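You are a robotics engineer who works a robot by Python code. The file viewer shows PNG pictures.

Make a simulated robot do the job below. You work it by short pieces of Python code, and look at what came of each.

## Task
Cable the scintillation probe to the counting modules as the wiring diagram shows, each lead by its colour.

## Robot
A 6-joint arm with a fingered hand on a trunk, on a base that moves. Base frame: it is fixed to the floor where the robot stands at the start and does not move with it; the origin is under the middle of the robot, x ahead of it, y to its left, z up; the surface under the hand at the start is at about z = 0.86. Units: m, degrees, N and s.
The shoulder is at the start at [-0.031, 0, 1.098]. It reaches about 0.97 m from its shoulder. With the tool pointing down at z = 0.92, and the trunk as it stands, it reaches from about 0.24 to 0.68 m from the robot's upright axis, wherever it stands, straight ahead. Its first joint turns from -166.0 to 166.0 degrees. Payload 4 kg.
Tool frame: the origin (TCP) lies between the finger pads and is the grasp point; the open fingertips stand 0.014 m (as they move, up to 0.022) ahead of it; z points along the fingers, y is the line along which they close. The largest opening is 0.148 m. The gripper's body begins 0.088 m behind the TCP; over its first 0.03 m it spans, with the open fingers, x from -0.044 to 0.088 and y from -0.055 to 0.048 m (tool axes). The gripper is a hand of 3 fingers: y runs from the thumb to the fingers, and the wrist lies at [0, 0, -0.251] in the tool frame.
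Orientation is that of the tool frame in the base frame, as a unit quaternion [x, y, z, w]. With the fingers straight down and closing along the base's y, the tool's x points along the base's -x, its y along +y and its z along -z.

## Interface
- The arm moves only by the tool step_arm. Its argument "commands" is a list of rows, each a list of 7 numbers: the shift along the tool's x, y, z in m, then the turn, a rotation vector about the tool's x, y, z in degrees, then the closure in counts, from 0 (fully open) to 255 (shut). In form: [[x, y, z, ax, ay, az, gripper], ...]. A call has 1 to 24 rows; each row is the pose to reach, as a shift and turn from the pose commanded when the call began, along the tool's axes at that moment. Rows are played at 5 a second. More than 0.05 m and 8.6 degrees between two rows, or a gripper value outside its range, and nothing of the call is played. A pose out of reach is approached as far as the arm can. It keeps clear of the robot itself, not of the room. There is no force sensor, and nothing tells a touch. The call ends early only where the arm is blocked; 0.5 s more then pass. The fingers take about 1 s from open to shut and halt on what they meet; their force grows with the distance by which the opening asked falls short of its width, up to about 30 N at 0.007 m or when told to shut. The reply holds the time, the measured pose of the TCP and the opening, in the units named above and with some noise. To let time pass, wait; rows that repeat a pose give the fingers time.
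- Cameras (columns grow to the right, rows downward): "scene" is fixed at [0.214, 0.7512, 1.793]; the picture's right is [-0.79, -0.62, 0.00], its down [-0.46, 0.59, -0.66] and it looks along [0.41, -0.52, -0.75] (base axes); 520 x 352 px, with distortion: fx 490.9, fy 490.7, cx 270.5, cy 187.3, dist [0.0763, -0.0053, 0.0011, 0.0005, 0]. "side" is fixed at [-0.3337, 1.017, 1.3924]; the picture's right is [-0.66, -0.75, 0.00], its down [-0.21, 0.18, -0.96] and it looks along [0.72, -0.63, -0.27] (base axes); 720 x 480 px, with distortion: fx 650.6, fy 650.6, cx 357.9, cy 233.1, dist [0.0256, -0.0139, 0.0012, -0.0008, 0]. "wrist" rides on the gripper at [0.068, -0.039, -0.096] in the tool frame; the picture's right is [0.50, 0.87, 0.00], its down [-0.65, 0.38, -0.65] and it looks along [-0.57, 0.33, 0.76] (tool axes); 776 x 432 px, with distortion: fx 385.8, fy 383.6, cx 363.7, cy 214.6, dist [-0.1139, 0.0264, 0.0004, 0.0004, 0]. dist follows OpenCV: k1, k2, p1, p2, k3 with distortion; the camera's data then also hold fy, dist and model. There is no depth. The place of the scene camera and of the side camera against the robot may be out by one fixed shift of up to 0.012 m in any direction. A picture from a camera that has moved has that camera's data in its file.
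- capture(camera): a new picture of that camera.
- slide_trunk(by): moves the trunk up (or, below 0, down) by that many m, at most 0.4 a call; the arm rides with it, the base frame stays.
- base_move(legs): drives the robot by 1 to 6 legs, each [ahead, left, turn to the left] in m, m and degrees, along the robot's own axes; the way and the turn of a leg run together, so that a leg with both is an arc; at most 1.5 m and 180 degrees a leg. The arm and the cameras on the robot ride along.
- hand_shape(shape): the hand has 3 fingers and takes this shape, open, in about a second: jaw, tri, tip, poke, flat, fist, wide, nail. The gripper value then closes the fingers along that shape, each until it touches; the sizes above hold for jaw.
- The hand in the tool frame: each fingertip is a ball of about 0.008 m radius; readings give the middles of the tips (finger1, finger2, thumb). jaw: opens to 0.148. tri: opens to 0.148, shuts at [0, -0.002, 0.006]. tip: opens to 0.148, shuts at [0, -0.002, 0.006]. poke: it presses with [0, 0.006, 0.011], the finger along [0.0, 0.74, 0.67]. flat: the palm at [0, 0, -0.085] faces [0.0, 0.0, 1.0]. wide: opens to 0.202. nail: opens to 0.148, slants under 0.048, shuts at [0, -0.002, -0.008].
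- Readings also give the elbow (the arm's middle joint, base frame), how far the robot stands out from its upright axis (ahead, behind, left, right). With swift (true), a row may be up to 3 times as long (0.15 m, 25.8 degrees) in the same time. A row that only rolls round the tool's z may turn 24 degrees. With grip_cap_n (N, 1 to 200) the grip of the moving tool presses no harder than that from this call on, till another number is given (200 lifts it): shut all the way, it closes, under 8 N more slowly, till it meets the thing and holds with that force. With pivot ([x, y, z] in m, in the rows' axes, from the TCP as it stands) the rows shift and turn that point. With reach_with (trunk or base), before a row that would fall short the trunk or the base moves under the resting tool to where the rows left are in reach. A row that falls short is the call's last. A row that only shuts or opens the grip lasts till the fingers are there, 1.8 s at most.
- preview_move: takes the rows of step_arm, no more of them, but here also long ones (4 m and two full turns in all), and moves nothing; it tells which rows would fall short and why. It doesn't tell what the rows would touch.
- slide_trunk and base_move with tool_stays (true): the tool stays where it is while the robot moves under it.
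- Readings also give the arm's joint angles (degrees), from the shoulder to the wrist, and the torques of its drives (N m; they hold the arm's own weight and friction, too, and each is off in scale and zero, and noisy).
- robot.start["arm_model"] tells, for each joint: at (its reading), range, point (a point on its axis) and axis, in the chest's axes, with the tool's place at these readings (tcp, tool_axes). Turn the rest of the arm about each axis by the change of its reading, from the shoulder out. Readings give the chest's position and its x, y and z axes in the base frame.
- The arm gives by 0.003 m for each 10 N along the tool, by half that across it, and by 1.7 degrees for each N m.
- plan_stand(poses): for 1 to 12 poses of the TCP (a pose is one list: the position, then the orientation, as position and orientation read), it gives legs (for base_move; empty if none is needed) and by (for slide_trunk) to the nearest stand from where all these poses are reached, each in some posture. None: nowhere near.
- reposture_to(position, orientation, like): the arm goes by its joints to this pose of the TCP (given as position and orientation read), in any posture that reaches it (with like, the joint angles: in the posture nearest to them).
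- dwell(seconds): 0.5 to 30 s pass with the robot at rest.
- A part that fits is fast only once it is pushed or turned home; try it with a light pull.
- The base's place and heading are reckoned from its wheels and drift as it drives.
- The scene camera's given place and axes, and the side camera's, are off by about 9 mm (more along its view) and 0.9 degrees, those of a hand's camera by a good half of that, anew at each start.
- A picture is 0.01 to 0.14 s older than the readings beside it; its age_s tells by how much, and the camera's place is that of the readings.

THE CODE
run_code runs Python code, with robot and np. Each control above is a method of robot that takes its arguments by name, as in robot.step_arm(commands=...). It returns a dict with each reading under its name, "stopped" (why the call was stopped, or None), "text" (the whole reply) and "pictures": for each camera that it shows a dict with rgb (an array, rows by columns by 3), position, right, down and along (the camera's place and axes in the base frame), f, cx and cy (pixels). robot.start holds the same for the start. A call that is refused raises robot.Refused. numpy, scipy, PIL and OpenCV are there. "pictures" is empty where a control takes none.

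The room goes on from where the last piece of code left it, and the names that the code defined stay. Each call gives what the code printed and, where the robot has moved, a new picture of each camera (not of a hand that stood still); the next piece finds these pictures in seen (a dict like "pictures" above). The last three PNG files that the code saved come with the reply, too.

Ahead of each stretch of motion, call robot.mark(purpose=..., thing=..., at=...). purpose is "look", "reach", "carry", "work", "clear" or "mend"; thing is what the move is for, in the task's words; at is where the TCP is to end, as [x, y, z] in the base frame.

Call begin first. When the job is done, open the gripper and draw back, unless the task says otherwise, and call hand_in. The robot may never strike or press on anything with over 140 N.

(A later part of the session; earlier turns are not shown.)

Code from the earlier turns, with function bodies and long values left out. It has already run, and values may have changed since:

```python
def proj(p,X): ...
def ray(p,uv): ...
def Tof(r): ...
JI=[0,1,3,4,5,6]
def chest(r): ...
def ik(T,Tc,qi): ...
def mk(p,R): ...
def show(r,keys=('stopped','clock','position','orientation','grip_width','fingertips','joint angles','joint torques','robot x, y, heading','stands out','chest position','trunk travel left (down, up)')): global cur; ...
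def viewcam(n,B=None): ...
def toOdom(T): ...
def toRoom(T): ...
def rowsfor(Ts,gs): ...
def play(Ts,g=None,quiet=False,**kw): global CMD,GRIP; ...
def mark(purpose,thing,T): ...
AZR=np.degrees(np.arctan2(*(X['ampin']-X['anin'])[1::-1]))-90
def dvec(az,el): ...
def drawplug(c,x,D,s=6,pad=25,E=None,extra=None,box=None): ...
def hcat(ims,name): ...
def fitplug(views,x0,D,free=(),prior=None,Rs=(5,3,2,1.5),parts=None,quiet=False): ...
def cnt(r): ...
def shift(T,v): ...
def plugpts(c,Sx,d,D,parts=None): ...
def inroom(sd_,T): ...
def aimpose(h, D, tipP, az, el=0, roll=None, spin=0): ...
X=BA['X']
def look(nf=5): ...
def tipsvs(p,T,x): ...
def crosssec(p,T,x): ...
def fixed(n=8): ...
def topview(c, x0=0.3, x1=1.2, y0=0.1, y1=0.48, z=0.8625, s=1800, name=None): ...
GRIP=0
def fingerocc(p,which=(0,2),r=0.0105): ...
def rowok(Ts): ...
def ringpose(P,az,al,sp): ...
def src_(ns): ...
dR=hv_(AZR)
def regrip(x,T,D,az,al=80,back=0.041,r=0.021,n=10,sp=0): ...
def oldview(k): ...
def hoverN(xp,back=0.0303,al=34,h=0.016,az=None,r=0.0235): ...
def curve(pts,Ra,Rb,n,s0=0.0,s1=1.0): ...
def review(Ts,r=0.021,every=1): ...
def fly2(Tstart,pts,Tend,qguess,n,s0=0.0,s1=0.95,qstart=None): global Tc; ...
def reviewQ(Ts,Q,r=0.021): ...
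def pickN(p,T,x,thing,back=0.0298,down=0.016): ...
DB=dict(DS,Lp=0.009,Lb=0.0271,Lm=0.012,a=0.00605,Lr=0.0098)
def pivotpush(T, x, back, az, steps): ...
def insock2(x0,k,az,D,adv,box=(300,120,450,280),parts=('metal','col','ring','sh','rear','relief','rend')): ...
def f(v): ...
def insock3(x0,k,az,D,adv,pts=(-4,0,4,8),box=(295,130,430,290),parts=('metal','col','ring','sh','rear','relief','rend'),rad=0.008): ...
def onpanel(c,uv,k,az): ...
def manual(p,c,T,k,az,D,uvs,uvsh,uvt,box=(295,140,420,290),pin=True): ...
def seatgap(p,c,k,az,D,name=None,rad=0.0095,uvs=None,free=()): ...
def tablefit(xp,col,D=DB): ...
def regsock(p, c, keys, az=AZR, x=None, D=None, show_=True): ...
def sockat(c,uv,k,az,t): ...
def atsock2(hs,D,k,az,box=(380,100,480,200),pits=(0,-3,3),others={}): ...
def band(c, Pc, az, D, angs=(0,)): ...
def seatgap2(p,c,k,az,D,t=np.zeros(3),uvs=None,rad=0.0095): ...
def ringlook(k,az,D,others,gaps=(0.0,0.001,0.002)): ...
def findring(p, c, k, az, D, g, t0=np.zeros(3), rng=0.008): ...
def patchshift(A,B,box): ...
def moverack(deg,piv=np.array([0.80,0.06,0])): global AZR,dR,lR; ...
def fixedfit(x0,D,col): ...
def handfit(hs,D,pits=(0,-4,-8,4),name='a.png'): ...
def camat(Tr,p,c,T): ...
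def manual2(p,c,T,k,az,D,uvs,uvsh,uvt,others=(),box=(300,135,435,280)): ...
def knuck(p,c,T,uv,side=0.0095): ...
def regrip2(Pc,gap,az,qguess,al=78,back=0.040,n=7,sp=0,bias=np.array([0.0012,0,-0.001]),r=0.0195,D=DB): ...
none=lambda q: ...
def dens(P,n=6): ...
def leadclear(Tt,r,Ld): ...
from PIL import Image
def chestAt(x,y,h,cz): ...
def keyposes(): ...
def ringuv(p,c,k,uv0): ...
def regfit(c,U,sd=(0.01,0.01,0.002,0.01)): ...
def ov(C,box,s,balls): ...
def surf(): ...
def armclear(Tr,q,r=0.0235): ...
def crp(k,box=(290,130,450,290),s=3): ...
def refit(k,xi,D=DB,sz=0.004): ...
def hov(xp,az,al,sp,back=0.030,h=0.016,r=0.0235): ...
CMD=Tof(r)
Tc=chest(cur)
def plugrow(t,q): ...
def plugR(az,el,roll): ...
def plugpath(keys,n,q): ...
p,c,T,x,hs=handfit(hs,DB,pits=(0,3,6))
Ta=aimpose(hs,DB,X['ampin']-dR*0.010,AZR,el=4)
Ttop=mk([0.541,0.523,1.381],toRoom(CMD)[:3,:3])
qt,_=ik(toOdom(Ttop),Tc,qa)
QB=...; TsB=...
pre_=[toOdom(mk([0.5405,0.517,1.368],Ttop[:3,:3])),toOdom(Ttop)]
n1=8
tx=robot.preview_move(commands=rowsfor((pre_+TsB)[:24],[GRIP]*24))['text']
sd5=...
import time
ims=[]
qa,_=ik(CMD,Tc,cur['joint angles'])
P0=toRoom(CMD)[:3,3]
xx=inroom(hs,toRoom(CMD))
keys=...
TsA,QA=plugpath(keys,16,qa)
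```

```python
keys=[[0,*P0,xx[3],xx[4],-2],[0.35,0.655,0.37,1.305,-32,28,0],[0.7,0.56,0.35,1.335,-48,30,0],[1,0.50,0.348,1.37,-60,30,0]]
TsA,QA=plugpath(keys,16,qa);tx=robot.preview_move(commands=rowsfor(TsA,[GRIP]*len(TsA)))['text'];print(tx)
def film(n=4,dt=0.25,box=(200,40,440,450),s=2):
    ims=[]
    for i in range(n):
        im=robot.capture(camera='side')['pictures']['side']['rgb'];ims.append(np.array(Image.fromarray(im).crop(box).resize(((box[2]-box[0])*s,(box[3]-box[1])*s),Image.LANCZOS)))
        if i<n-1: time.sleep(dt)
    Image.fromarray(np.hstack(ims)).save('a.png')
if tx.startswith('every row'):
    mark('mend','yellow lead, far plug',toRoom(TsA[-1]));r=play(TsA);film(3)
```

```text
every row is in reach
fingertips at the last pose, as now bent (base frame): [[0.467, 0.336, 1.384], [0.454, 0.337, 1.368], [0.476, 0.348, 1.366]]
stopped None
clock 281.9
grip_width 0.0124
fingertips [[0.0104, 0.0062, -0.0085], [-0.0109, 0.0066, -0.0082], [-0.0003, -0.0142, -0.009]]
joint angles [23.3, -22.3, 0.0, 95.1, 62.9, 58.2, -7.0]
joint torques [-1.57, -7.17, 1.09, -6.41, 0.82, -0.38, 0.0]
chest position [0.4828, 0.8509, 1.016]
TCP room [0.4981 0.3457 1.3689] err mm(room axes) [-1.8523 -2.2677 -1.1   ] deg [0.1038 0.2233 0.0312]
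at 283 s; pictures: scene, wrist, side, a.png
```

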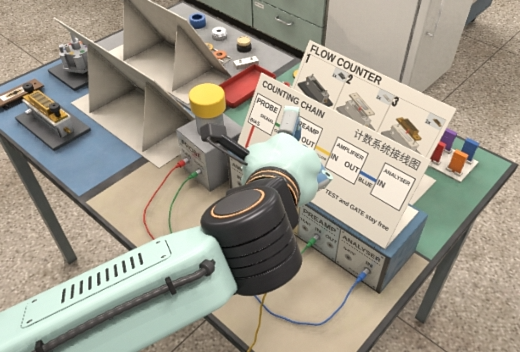

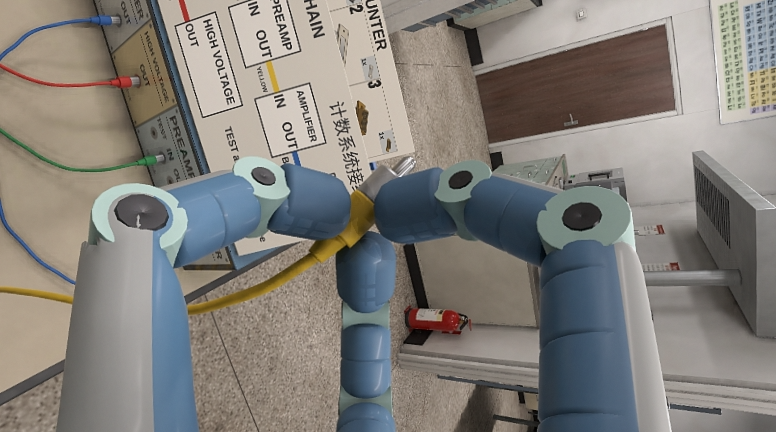

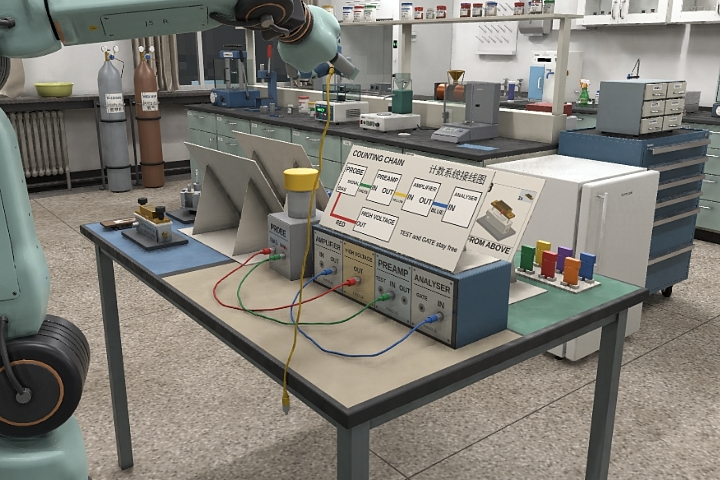

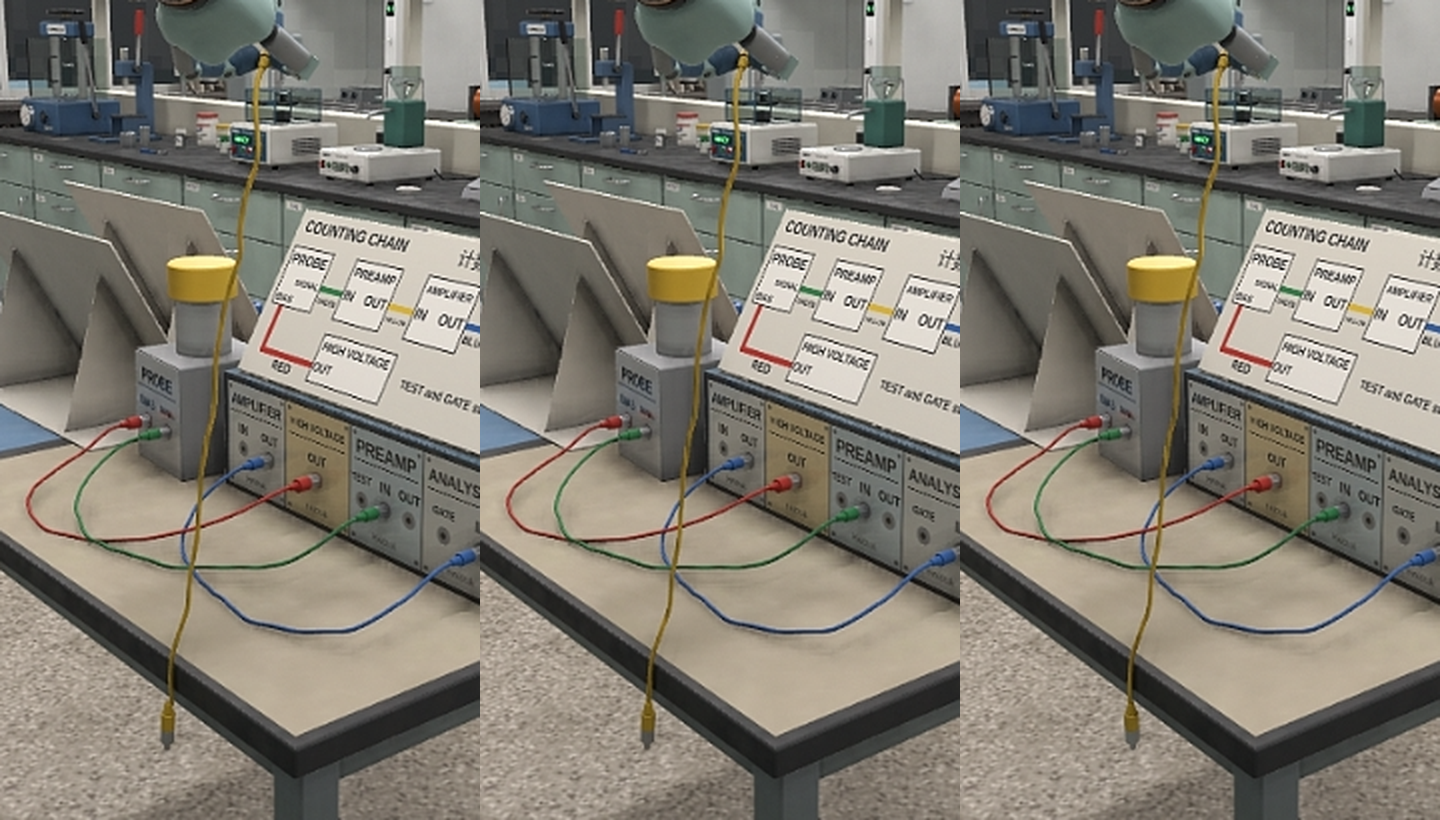

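```python
p,c,T,x,hs2=handfit(hs,DB,pits=(0,3,-3),name='b.png')
qa,_=ik(CMD,Tc,cur['joint angles']);P0=toRoom(CMD)[:3,3]
keys=[[0,*P0,-60,30,0],[0.22,0.497,0.385,1.385,-61,30,0],[0.52,0.487,0.392,1.462,-63,30,0],[0.76,0.46,0.366,1.468,-64,30,0],[1,0.432,0.338,1.466,-65,30,0]]
TsA,QA=plugpath(keys,17,qa);print(np.round([toRoom(t)[:3,3] for t in TsA],3));tx=robot.preview_move(commands=rowsfor(TsA,[GRIP]*len(TsA)))['text'];print(tx)
```

```text
[57, 55, 55, 55, 54, 54, 53, 53, 43] [  0.5081   0.335    1.3748 -60.4211  31.0479]
f1 along -10.4 left -0.7 up 15.6 radial 15.6 ang 93
f2 along -24.9 left -11.8 up 4.7 radial 12.7 ang 158
th along -26.1 left 11.5 up 3.9 radial 12.1 ang 19
(array([0.0101, 0.0045, 0.0102]), array([0.6987, 0.3882, 0.601 ])) 36.940279294776055
[[0.5   0.355 1.37 ]
 [0.499 0.369 1.373]
 [0.498 0.379 1.379]
 [0.497 0.385 1.385]
 [0.496 0.387 1.397]
 [0.494 0.389 1.417]
 [0.492 0.391 1.438]
 [0.489 0.392 1.455]
 [0.486 0.392 1.462]
 [0.481 0.388 1.465]
 [0.473 0.38  1.467]
 [0.465 0.371 1.468]
 [0.458 0.364 1.468]
 [0.45  0.356 1.468]
 [0.443 0.349 1.468]
 [0.436 0.342 1.467]
 [0.432 0.338 1.466]]
would fall short: row 7, 8, 9, 10, 11, 12, 13, 14, 15, 16, 17 (row 7: the arm would meet the robot's body; short by 0.009 m and 0.0 degrees; another posture of the arm reaches the last pose; with reach_with the robot looks for a place from which the rows are in reach)
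fingertips at the last pose, as now bent (base frame): [[0.399, 0.329, 1.48], [0.386, 0.332, 1.463], [0.408, 0.341, 1.462]]
at 284 s; pictures: scene, wrist, side, b.png
```

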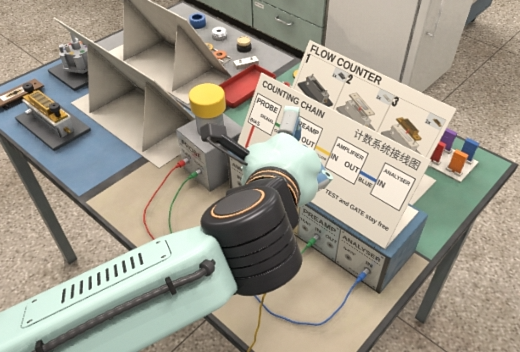

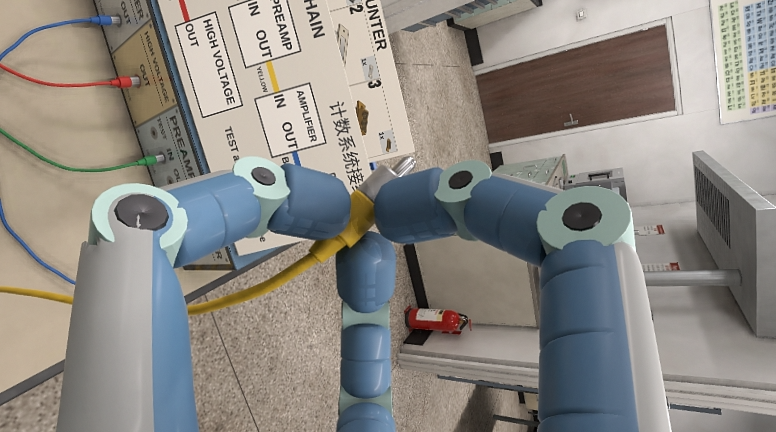

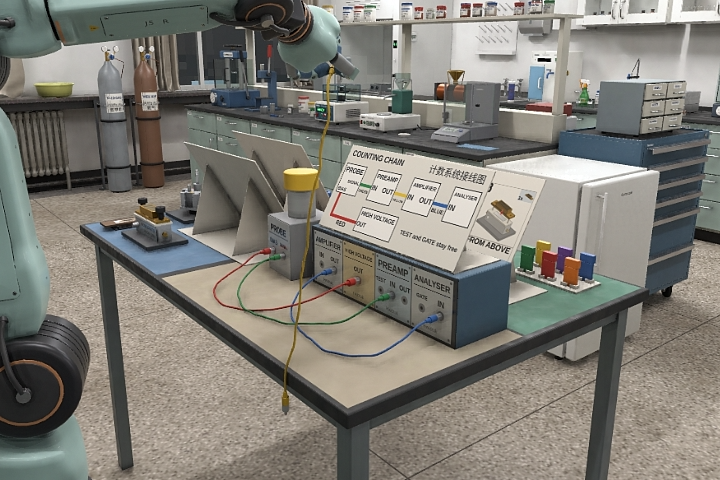

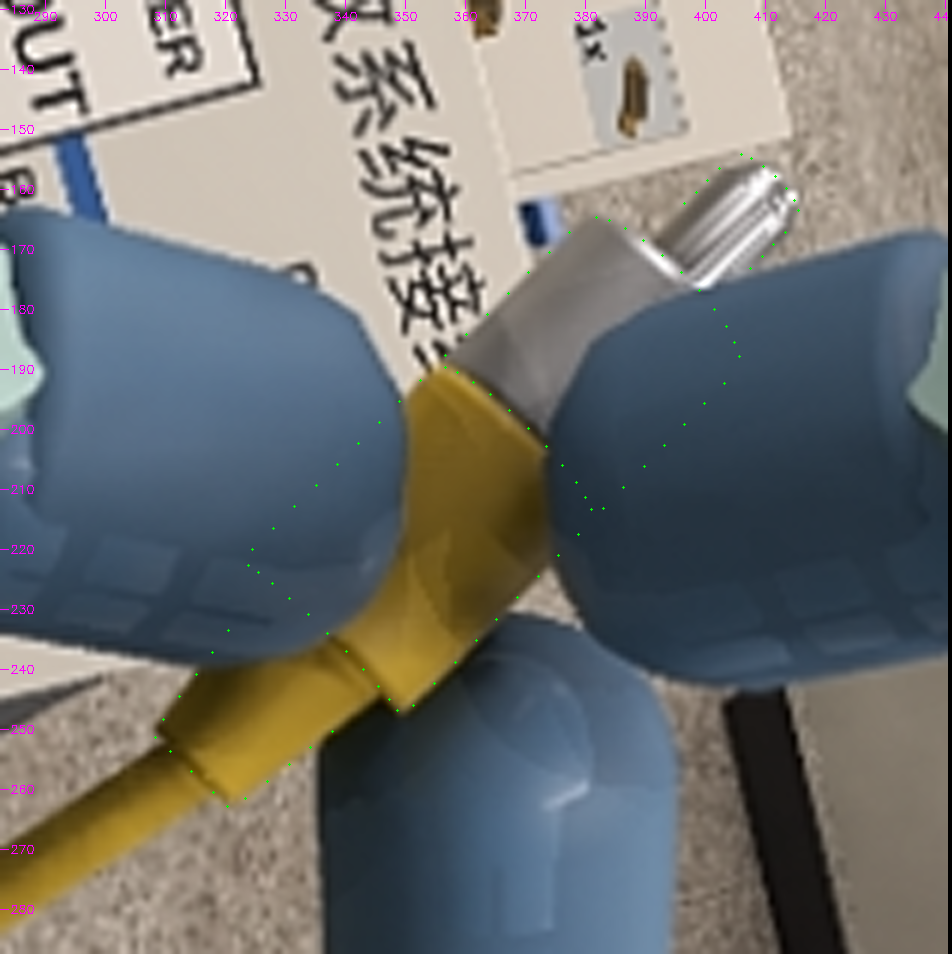

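```python
def prev(Ts): return robot.preview_move(commands=rowsfor(Ts[:24],[GRIP]*len(Ts[:24])))['text'].split('\n')[0]
keys=[[0,*P0,-60,30,0],[0.22,0.503,0.382,1.385,-53,25,0],[0.52,0.503,0.388,1.462,-44,20,0],[0.76,0.475,0.366,1.468,-45,20,0],[1,0.447,0.345,1.466,-48,20,0]]
TsA,QA=plugpath(keys,17,qa)
for t,q in zip(TsA,QA): print(np.round(toRoom(t)[:3,3],3),np.round(q[JI]))
print(prev(TsA))
```

```text
[0.501 0.355 1.37 ] [ 24. -23.  95.  62.  60.  -6.]
[0.502 0.367 1.373] [ 26. -23.  93.  62.  65.  -6.]
[0.503 0.377 1.379] [ 28. -23.  91.  62.  69.  -6.]
[0.503 0.382 1.385] [ 29. -22.  89.  61.  73.  -6.]
[0.503 0.384 1.397] [ 30. -20.  84.  61.  78.  -5.]
[0.503 0.386 1.417] [ 31. -17.  77.  61.  83.  -3.]
[0.503 0.387 1.438] [ 32. -13.  68.  61.  89.  -0.]
[0.503 0.388 1.455] [ 33. -10.  61.  61.  93.   2.]
[0.503 0.388 1.462] [33. -9. 58. 61. 94.  4.]
[0.499 0.384 1.465] [33. -8. 56. 62. 95.  4.]
[0.49  0.378 1.467] [34. -6. 53. 62. 95.  5.]
[0.48  0.37  1.468] [35. -4. 51. 62. 96.  5.]
[0.473 0.364 1.468] [36. -3. 49. 63. 96.  5.]
[0.465 0.359 1.468] [36. -1. 47. 63. 96.  6.]
[0.458 0.353 1.468] [36. -0. 46. 63. 96.  6.]
[0.451 0.348 1.467] [37.  1. 45. 62. 96.  7.]
[0.447 0.345 1.466] [37.  1. 45. 62. 96.  7.]
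every row is in reach
at 284 s; pictures: scene, wrist, side
```

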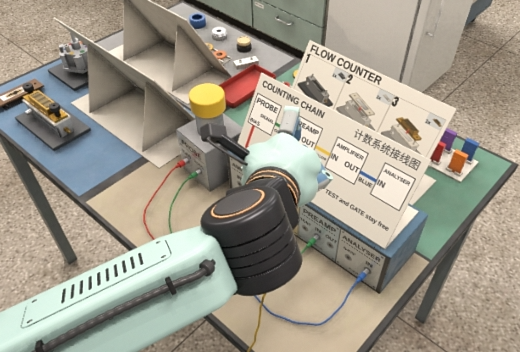

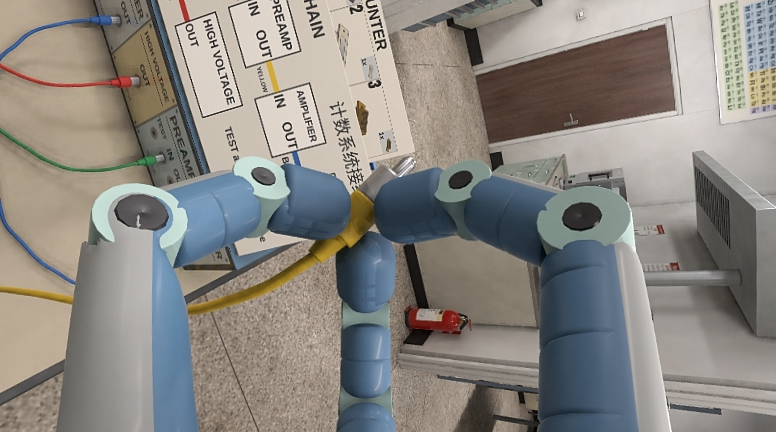

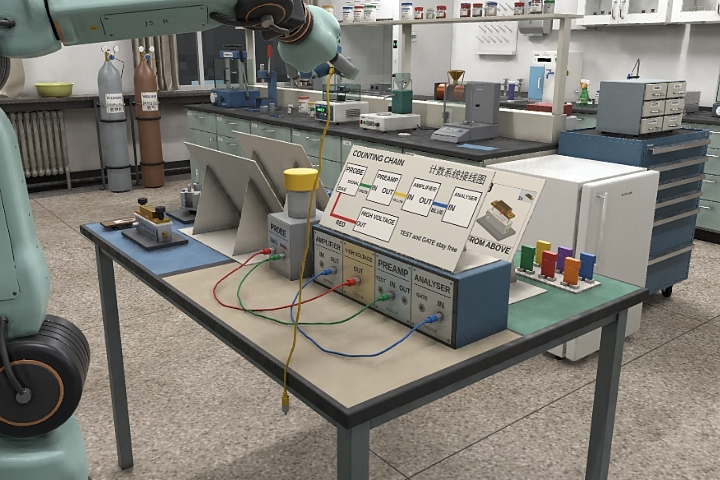

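```python
keys=[[0,*P0,-60,30,0],[0.22,0.503,0.382,1.385,-54,26,0],[0.52,0.498,0.387,1.462,-48,23,0],[0.76,0.47,0.364,1.467,-51,25,0],[1,0.442,0.341,1.465,-55,27,0]]
TsA,QA=plugpath(keys,17,qa);tx=prev(TsA);print(tx,QA[-1])
if tx.startswith('every row'):
    mark('mend','yellow lead, far plug',toRoom(TsA[-1]));r=play(TsA);film(4,dt=0.3,box=(260,200,440,450),s=3)
```

```text
every row is in reach [38.0837 -7.2238  0.     61.1266 65.1181 83.7624  2.8237]
stopped None
clock 287.8
grip_width 0.0052
fingertips [[0.0087, 0.0055, -0.0084], [-0.0084, 0.0048, -0.0079], [0.0004, -0.0113, -0.0079]]
joint angles [38.5, -7.0, 0.0, 61.1, 65.6, 84.1, 2.8]
joint torques [-0.98, -9.49, 0.9, -5.53, 0.76, -0.53, -0.03]
chest position [0.483, 0.8512, 1.016]
TCP room [0.4416 0.3413 1.4651] err mm(room axes) [-0.3898  0.3281  0.1   ] deg [0.227  0.1772 0.2641]
at 289 s; pictures: scene, wrist, side
```

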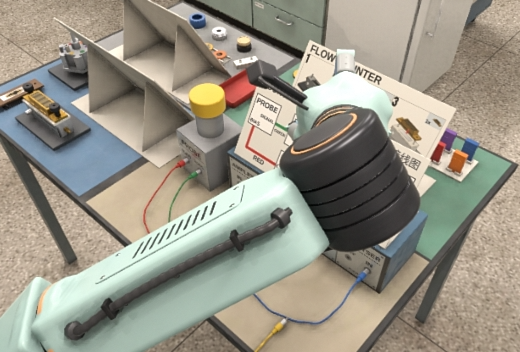

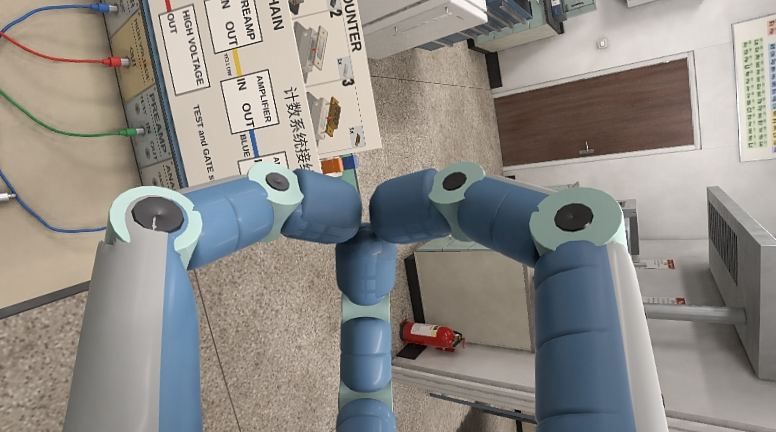

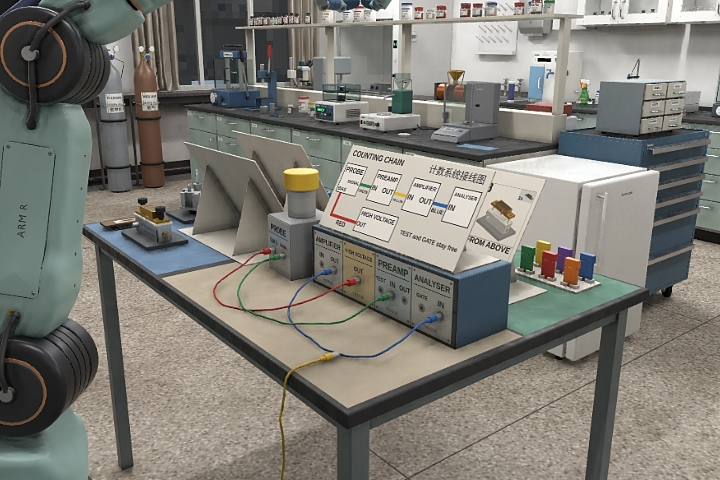

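View /a.png

```text
The path /a.png does not exist. Please provide a valid path.
```

```python
import os
sd6=dict(viewcam('side'),rgb=seen['side']['rgb']);sc6=dict(viewcam('scene'),rgb=seen['scene']['rgb'])
Image.fromarray(np.hstack([topview(C_,0.40,0.60,0.28,0.48,z=0.866,s=4000) for C_ in (sd6,sc6)])).save('c.png')
Image.open('a.png').save('d.png');print(os.getcwd())
```

```text
/workdir/runs/start0
at 289 s; pictures: c.png
```

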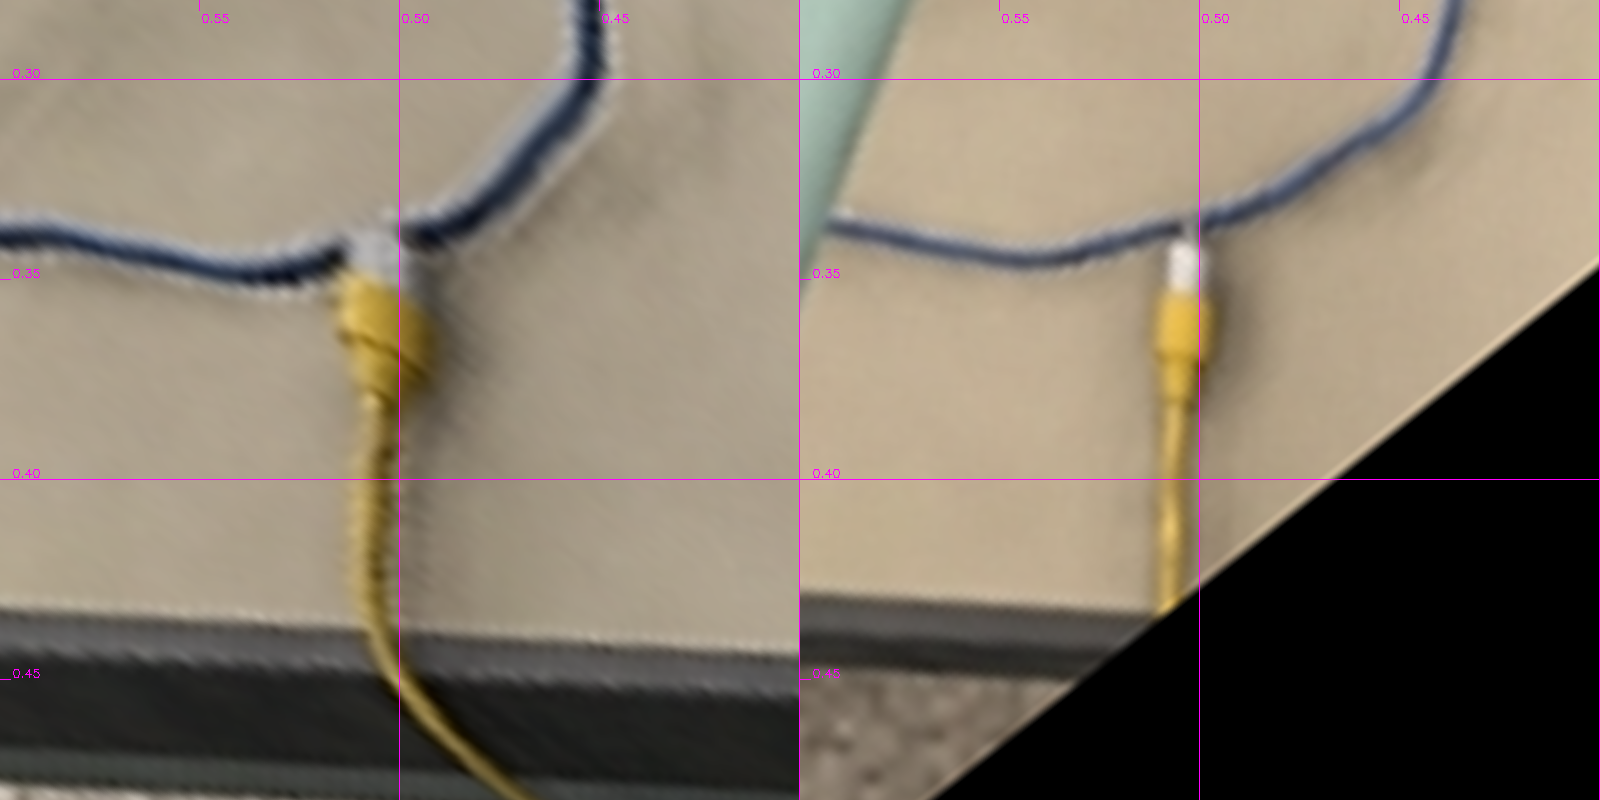

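View /workdir/runs/start0/a.png

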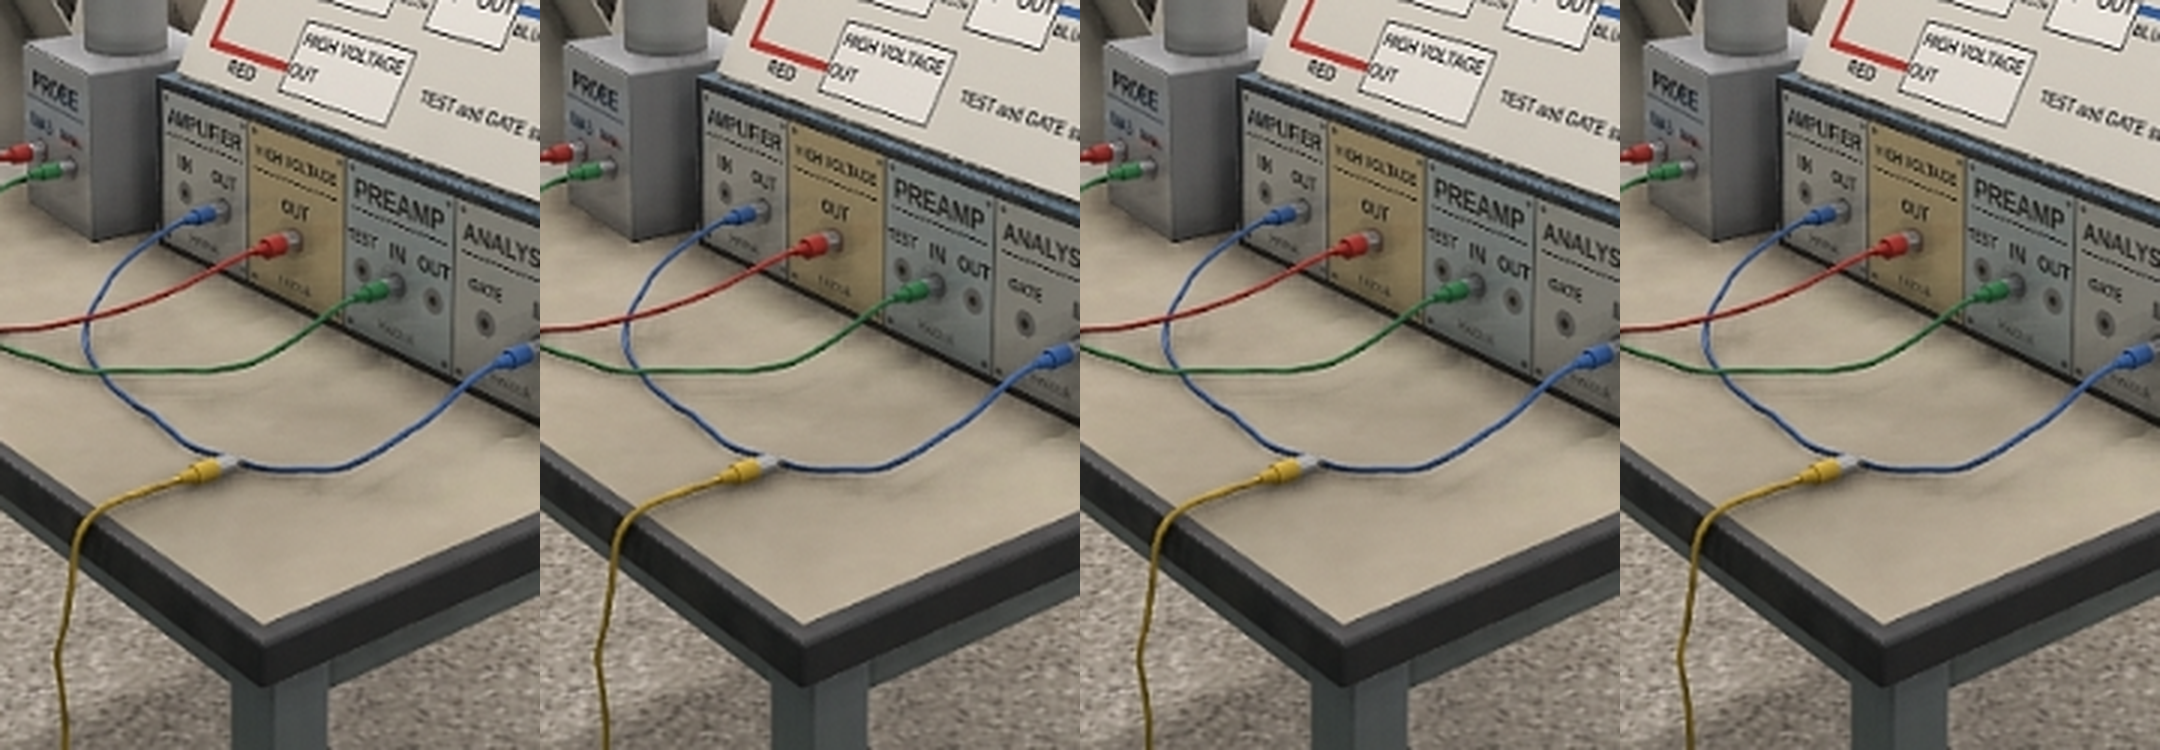

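```python
xy3=np.array([0.5032,0.341,0.8665,-93,0]);cp=cur['robot x, y, heading'];hn=(np.array([0.009,0.004,0.009]),np.array([0.68,0.38,0.63]));hn=(hn[0],hn[1]/np.linalg.norm(hn[1]))
for cz in (0.87,0.93,1.016,1.08,1.13,1.17):
    Tc_=chestAt(*cp,cz);o=[]
    for T_,qg in ((hoverN(xy3),[0,10,0,135,0,-10,60]),(aimpose(hn,DB,X['ampin'],AZR,el=4),[-38,34,0,82,111,-36,-29]),(ringpose(X['ampin']-dR*0.02,AZR,78,0),[-45,48,0,91,52,-60,28]),(aimpose(hn,DB,X['preout'],AZR,el=4),[-10,22,0,109,40,-14,20])):
        q,e=ik(toOdom(T_),Tc_,qg);o.append(np.round(q[JI]).astype(int).tolist())
    print(cz,o)
print(cur['trunk travel left (down, up)'])
```

```text
0.87 [[-9, -19, 127, -17, 26, 82], [-41, 22, 73, 131, -48, -56], [-43, 23, 96, 62, -52, 10], [-9, 2, 100, 157, -23, -93]]
0.93 [[-8, -11, 131, -25, 15, 91], [-38, 27, 76, 127, -42, -50], [-41, 30, 95, 56, -54, 18], [-8, 8, 103, 148, -16, -83]]
1.016 [[-7, 2, 136, 69, -6, -3], [-37, 34, 81, 118, -35, -38], [-39, 41, 95, 50, -57, 28], [-8, 18, 107, 99, -8, -33]]
1.08 [[-7, 14, 137, 22, -15, 45], [-36, 41, 82, 109, -31, -27], [-38, 50, 92, 47, -60, 34], [-7, 27, 108, 45, -10, 21]]
1.13 [[-7, 24, 137, 13, -23, 54], [-35, 47, 82, 101, -28, -17], [-38, 57, 90, 46, -62, 37], [-7, 34, 109, 28, -15, 39]]
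1.17 [[-7, 32, 137, 10, -30, 57], [-35, 52, 82, 95, -27, -9], [-38, 64, 87, 45, -63, 40], [-7, 40, 109, 21, -19, 46]]
[-0.162, 0.155]
at 289 s; pictures: none, as the robot has not moved
```

```python
Th=hoverN(xy3,h=0.018);mark('mend','yellow lead, dropped plug',Th)
r=robot.slide_trunk(by=0.09,tool_stays=True);show(r,keys=('stopped','clock','joint angles','chest position'));CMD=Tof(r);Tc=chest(cur);C0=toRoom(CMD)
Ts,Q=fly2(C0,[[0.475,0.335,1.2],[0.50,0.36,0.97]],Th,[-7,20,0,137,15,-20,50],22,0,0.9)
reviewQ(Ts,Q,0.0235);rowok(Ts);print(prev(Ts))
```

```text
stopped None
clock 291.0
joint angles [34.5, -12.6, 0.0, 85.4, 65.2, 74.3, -11.6]
chest position [0.4834, 0.8443, 1.1042]
[0.443 0.34  1.453] [ 33. -13.  88.  64.  72. -10.] az -58 al 64  {}
[0.447 0.338 1.425] [ 31. -15.  92.  61.  67.  -7.] az -60 al 62  {}
[0.45  0.337 1.397] [ 28. -16.  97.  59.  62.  -3.] az -62 al 60  {}
[0.454 0.336 1.369] [ 25. -17. 101.  56.  57.  -0.] az -64 al 58  {}
[0.458 0.336 1.342] [ 22. -18. 105.  54.  52.   3.] az -66 al 56  {}
[0.461 0.335 1.314] [ 19. -18. 109.  51.  47.   6.] az -68 al 54  {}
[0.465 0.335 1.286] [ 17. -18. 112.  49.  43.  10.] az -70 al 52  {}
[0.468 0.335 1.259] [ 14. -18. 115.  46.  38.  13.] az -73 al 50  {}
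[0.471 0.335 1.231] [ 11. -17. 118.  43.  33.  16.] az -75 al 49  {}
[0.475 0.335 1.203] [  9. -16. 121.  41.  28.  20.] az -77 al 47  {}
[0.478 0.336 1.176] [  6. -15. 124.  38.  23.  23.] az -79 al 46  {}
[0.481 0.338 1.148] [  4. -14. 127.  36.  18.  26.] az -81 al 45  {}
[0.485 0.342 1.121] [  2. -12. 130.  33.  13.  29.] az -83 al 43  {}
[0.488 0.346 1.093] [ -0. -10. 132.  31.   8.  33.] az -85 al 43  {}
[0.491 0.351 1.065] [ -2.  -8. 135.  28.   3.  36.] az -87 al 42  {}
[0.494 0.355 1.038] [ -3.  -5. 137.  25.  -2.  39.] az -89 al 41  {}
[0.497 0.358 1.01 ] [ -5.  -1. 139.  23.  -7.  42.] az -90 al 40  {}
[0.499 0.36  0.983] [ -6.   3. 140.  20. -12.  46.] az -91 al 40  {}
[0.501 0.36  0.955] [ -6.   7. 141.  18. -17.  49.] az -92 al 40  {}
[0.502 0.359 0.927] [ -6.  12. 140.  17. -19.  50.] az -92 al 38  {}
[0.504 0.358 0.899] [ -7.  16. 138.  17. -19.  50.] az -93 al 35  {}
[0.504 0.357 0.886] [ -7.  18. 137.  17. -19.  50.] az -93 al 34  {'table': (18.0, 74.5)}
max turn 5.0 max step 0.028 rows 22
every row is in reach
at 291 s; pictures: scene, wrist, side
```

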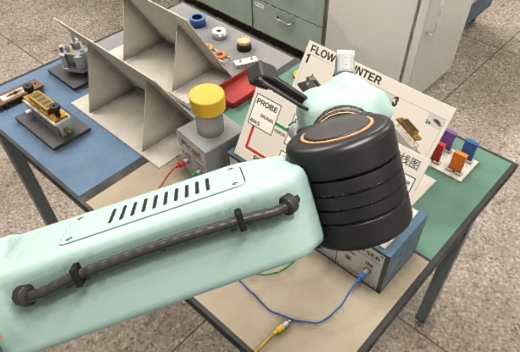

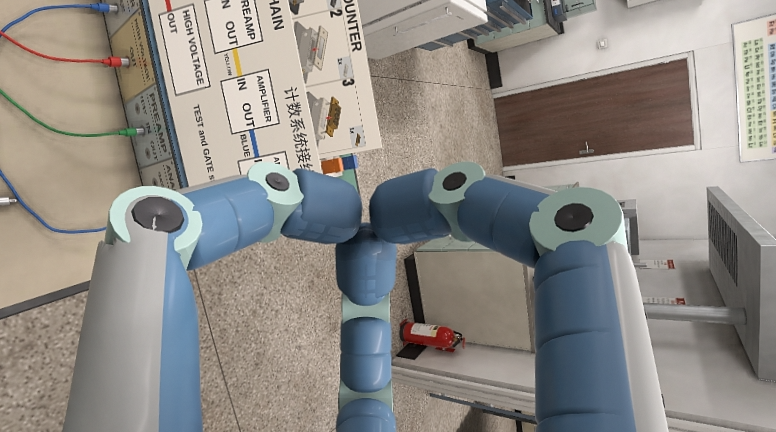

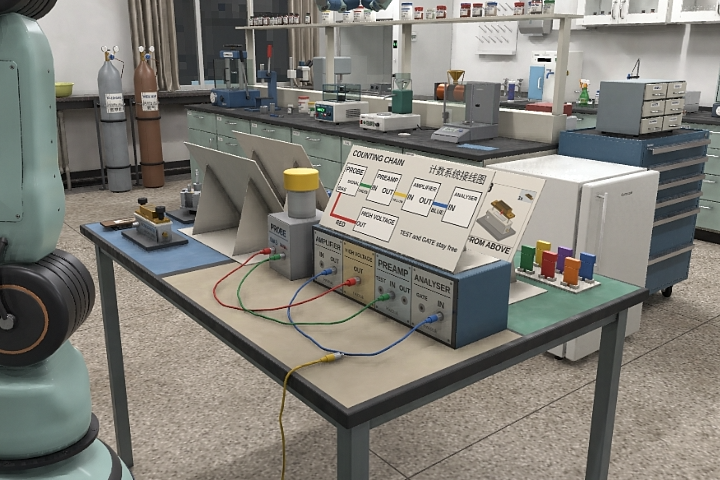

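```python
sd7=dict(viewcam('side'),rgb=seen['side']['rgb']);sc7=dict(viewcam('scene'),rgb=seen['scene']['rgb'])
Image.fromarray(np.hstack([topview(C_,0.46,0.54,0.31,0.47,z=0.866,s=5000) for C_ in (sd6,sd7,sc6,sc7)])).save('c.png')
```

```text
at 291 s; pictures: c.png
```

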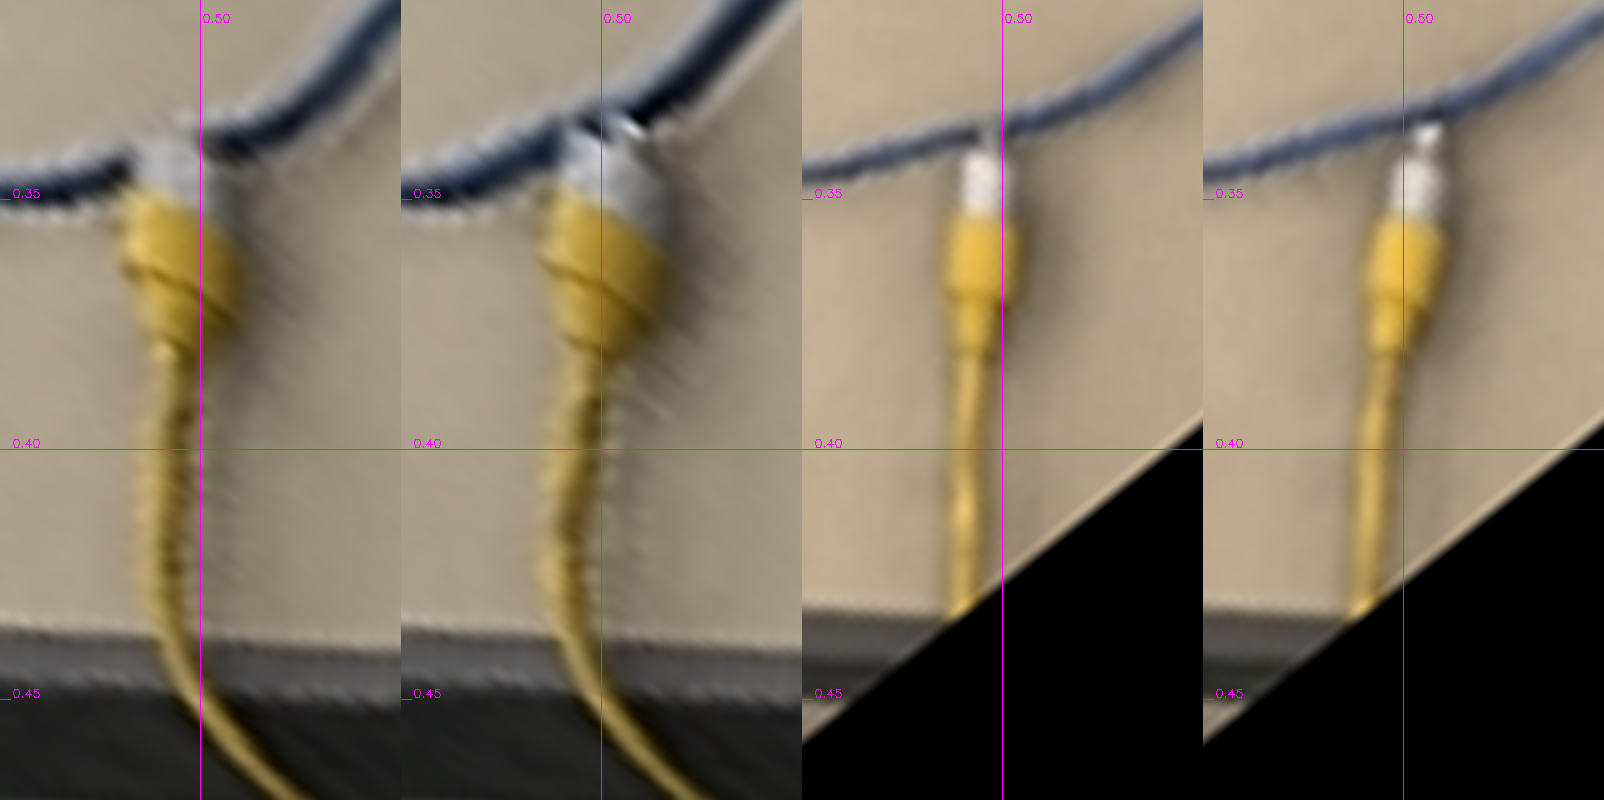

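```python
xy3=np.array([0.4945,0.3415,0.866,-101,0]);Th=hoverN(xy3,h=0.018)
Ts,Q=fly2(C0,[[0.47,0.335,1.2],[0.495,0.36,0.97]],Th,[-9,20,0,137,30,-20,45],16,0,0.9)
print(np.round(Q[-3:]));rowok(Ts);tx=prev(Ts);print(tx)
if tx.startswith('every row'):
    mark('mend','yellow lead, dropped plug',Th);r=play(Ts,cnt(0.0235))
    p,c,T,x=tablefit(xy3,'yellow')
```

```text
[[ -9.   9.   0. 140.  35. -20.  41.]
 [ -9.  16.   0. 138.  35. -20.  41.]
 [ -9.  18.   0. 137.  35. -20.  41.]]
max turn 6.9 max step 0.039 rows 16
every row is in reach
stopped None
clock 294.8
grip_width 0.0305
fingertips [[0.0198, 0.0118, -0.0077], [-0.0196, 0.0121, -0.0077], [0.0001, -0.0232, -0.0086]]
joint angles [-8.4, 18.4, 0.0, 136.9, 34.4, -20.0, 41.2]
joint torques [-1.21, -16.85, 1.0, -3.29, 0.08, -0.47, -0.06]
chest position [0.4834, 0.844, 1.1043]
TCP room [0.4945 0.3592 0.8844] err mm(room axes) [-3.0394  1.9496 -2.0382] deg [-0.184  -0.2242 -0.3319]
init score 15.8
[52, 51, 37, 36, 35] [  0.4941   0.345    0.8629 -99.882   -0.2546]
pinch along -28.8 lat -1.6 height over contact 17.6 (each [17.5 17.7]) spread 40.4
f1 along -0.3 left -2.2 up 42.0 radial 42.1 ang 93
f2 along -28.7 left -21.8 up 23.0 radial 31.7 ang 134
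th along -29.0 left 18.6 up 23.1 radial 29.7 ang 51
T-CMD [-2.6699  2.6981 -0.8174]
at 295 s; pictures: scene, wrist, side, a.png
```

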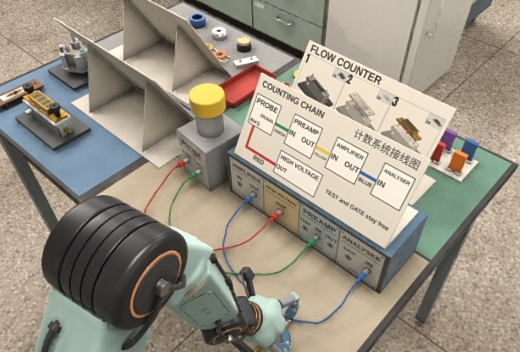

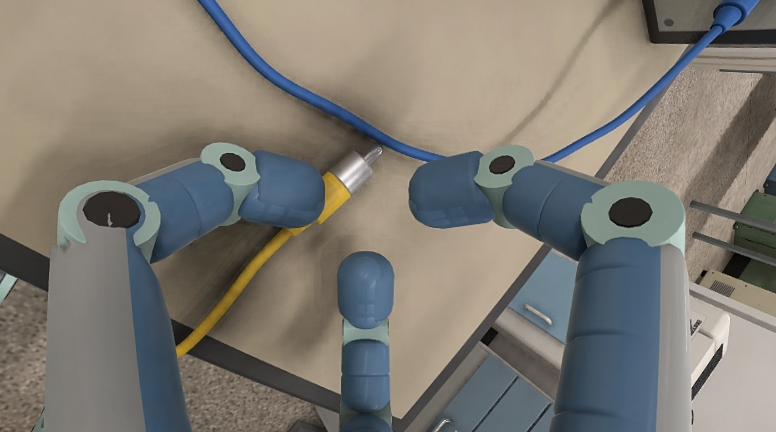

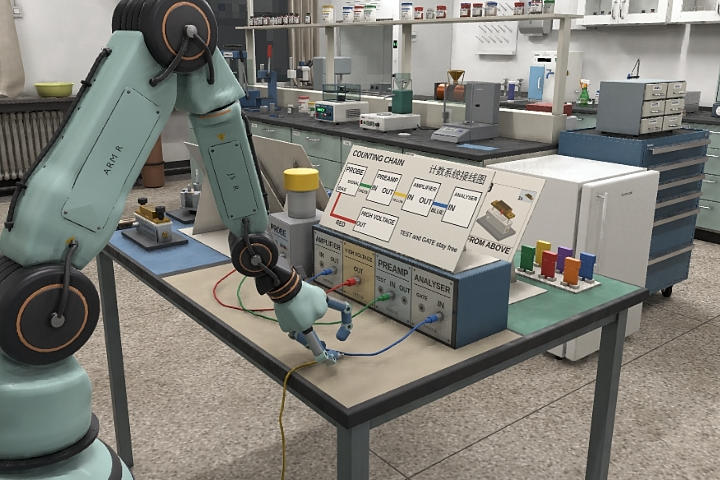

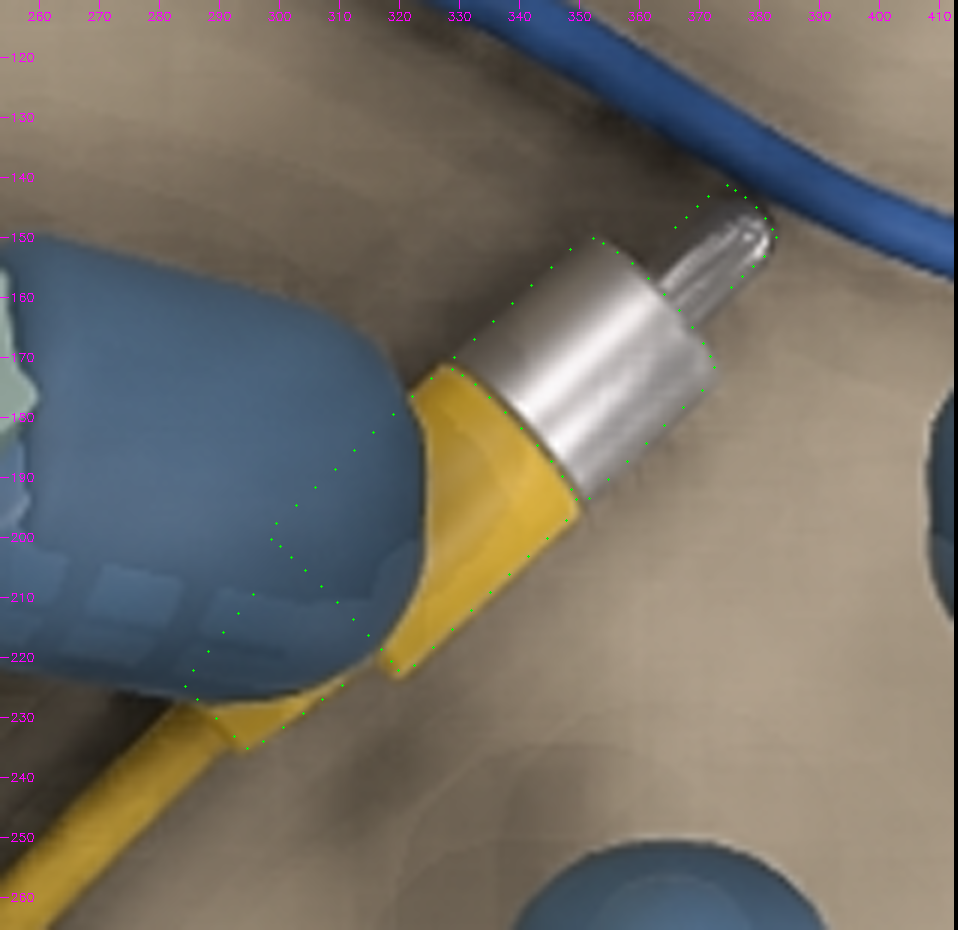

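```python
x[:3]+= (c['position']-x[:3])*((0.8648-x[2])/(c['position'][2]-x[2]));print(x)
d=dvec(x[3],0);tp=np.array(p['tips'])@T[:3,:3].T+T[:3,3];mid=tp[[1,2]].mean(0);v=x[:3]-d*0.0305-mid;v[2]=0;print(v*1000,mid)
C0=toRoom(CMD);Tb=shift(C0,v+[0,0,-0.0185])
mark('mend','yellow lead, dropped plug',Tb)
r=play([toOdom(t) for t in (shift(C0,v*0.9+[0,0,-0.009]),shift(Tb,[0,0,0.002]),Tb)])
def closefit(xp):
    p,c,T=look(2);p,c,T=look(6);oc=fingerocc(p);print('T-CMD',(T[:3,3]-toRoom(CMD)[:3,3])*1000);best=[];l=np.cross([0,0,1.],dvec(xp[3],0))
    for dz in (0.8635,0.866):
      for dx in (-0.002,0,0.002):
        for dy in (-0.0015,0.0015):
          xi=np.r_[xp[:2]+l[:2]*dx+dvec(xp[3],0)[:2]*dy,dz,xp[3],0]
          x_,_,E=fitplug([(c,oc)],xi,DB,prior=lambda v:[(v[2]-0.865)/0.0015,v[4]/0.5],Rs=(2.5,2,1.5),quiet=True)
          best.append((int(sum(((np.abs(((proj(c,P)-e)*n).sum(1))<0.7)&ok).sum() for (t,P),(e,n,ok) in zip(plugpts(c,x_[:3],dvec(x_[3],x_[4]),DB),E[0]))),*x_))
    best.sort(reverse=True);print(np.array(best)[:4]);x=np.array(best[0][1:]);tipsvs(p,T,x);crosssec(p,T,x);hcat([drawplug(c,x,DB,5,pad=40)],'a.png');return p,c,T,x
p,c,T,x=closefit(x)
```

```text
[  0.4952   0.3453   0.8648 -99.882   -0.2546]
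[3.0457 1.7579 0.    ] [0.4974 0.3736 0.8861]
stopped None
clock 295.8
grip_width 0.0302
fingertips [[0.0198, 0.0118, -0.0077], [-0.0196, 0.0121, -0.0077], [-0.0002, -0.0218, -0.0089]]
joint angles [-8.7, 21.4, 0.0, 136.7, 30.4, -22.2, 45.9]
joint torques [-1.07, -13.28, 0.93, -1.33, 0.02, 0.32, -0.21]
chest position [0.4834, 0.8443, 1.1043]
TCP room [0.4972 0.3592 0.868 ] err mm(room axes) [-3.3779  0.1542  0.0618] deg [ 0.2118 -0.0257 -0.0289]
T-CMD [-2.1342  1.7516  0.765 ]
[[  80.        0.4945    0.346     0.8647 -101.8691   -1.1071]
 [  80.        0.4932    0.3463    0.8627 -102.2288   -1.5949]
 [  77.        0.4944    0.3453    0.8647 -101.0202   -0.2505]
 [  73.        0.4959    0.3457    0.8651  -99.2167   -0.3804]]
pinch along -29.0 lat -0.1 height over contact 1.0 (each [0.5 1.4]) spread 39.1
f1 along -0.9 left 0.8 up 23.2 radial 23.2 ang 88
f2 along -28.3 left -19.7 up 3.8 radial 20.0 ang 169
th along -29.9 left 19.4 up 4.7 radial 19.9 ang 14
at 296 s; pictures: scene, wrist, side, a.png
```

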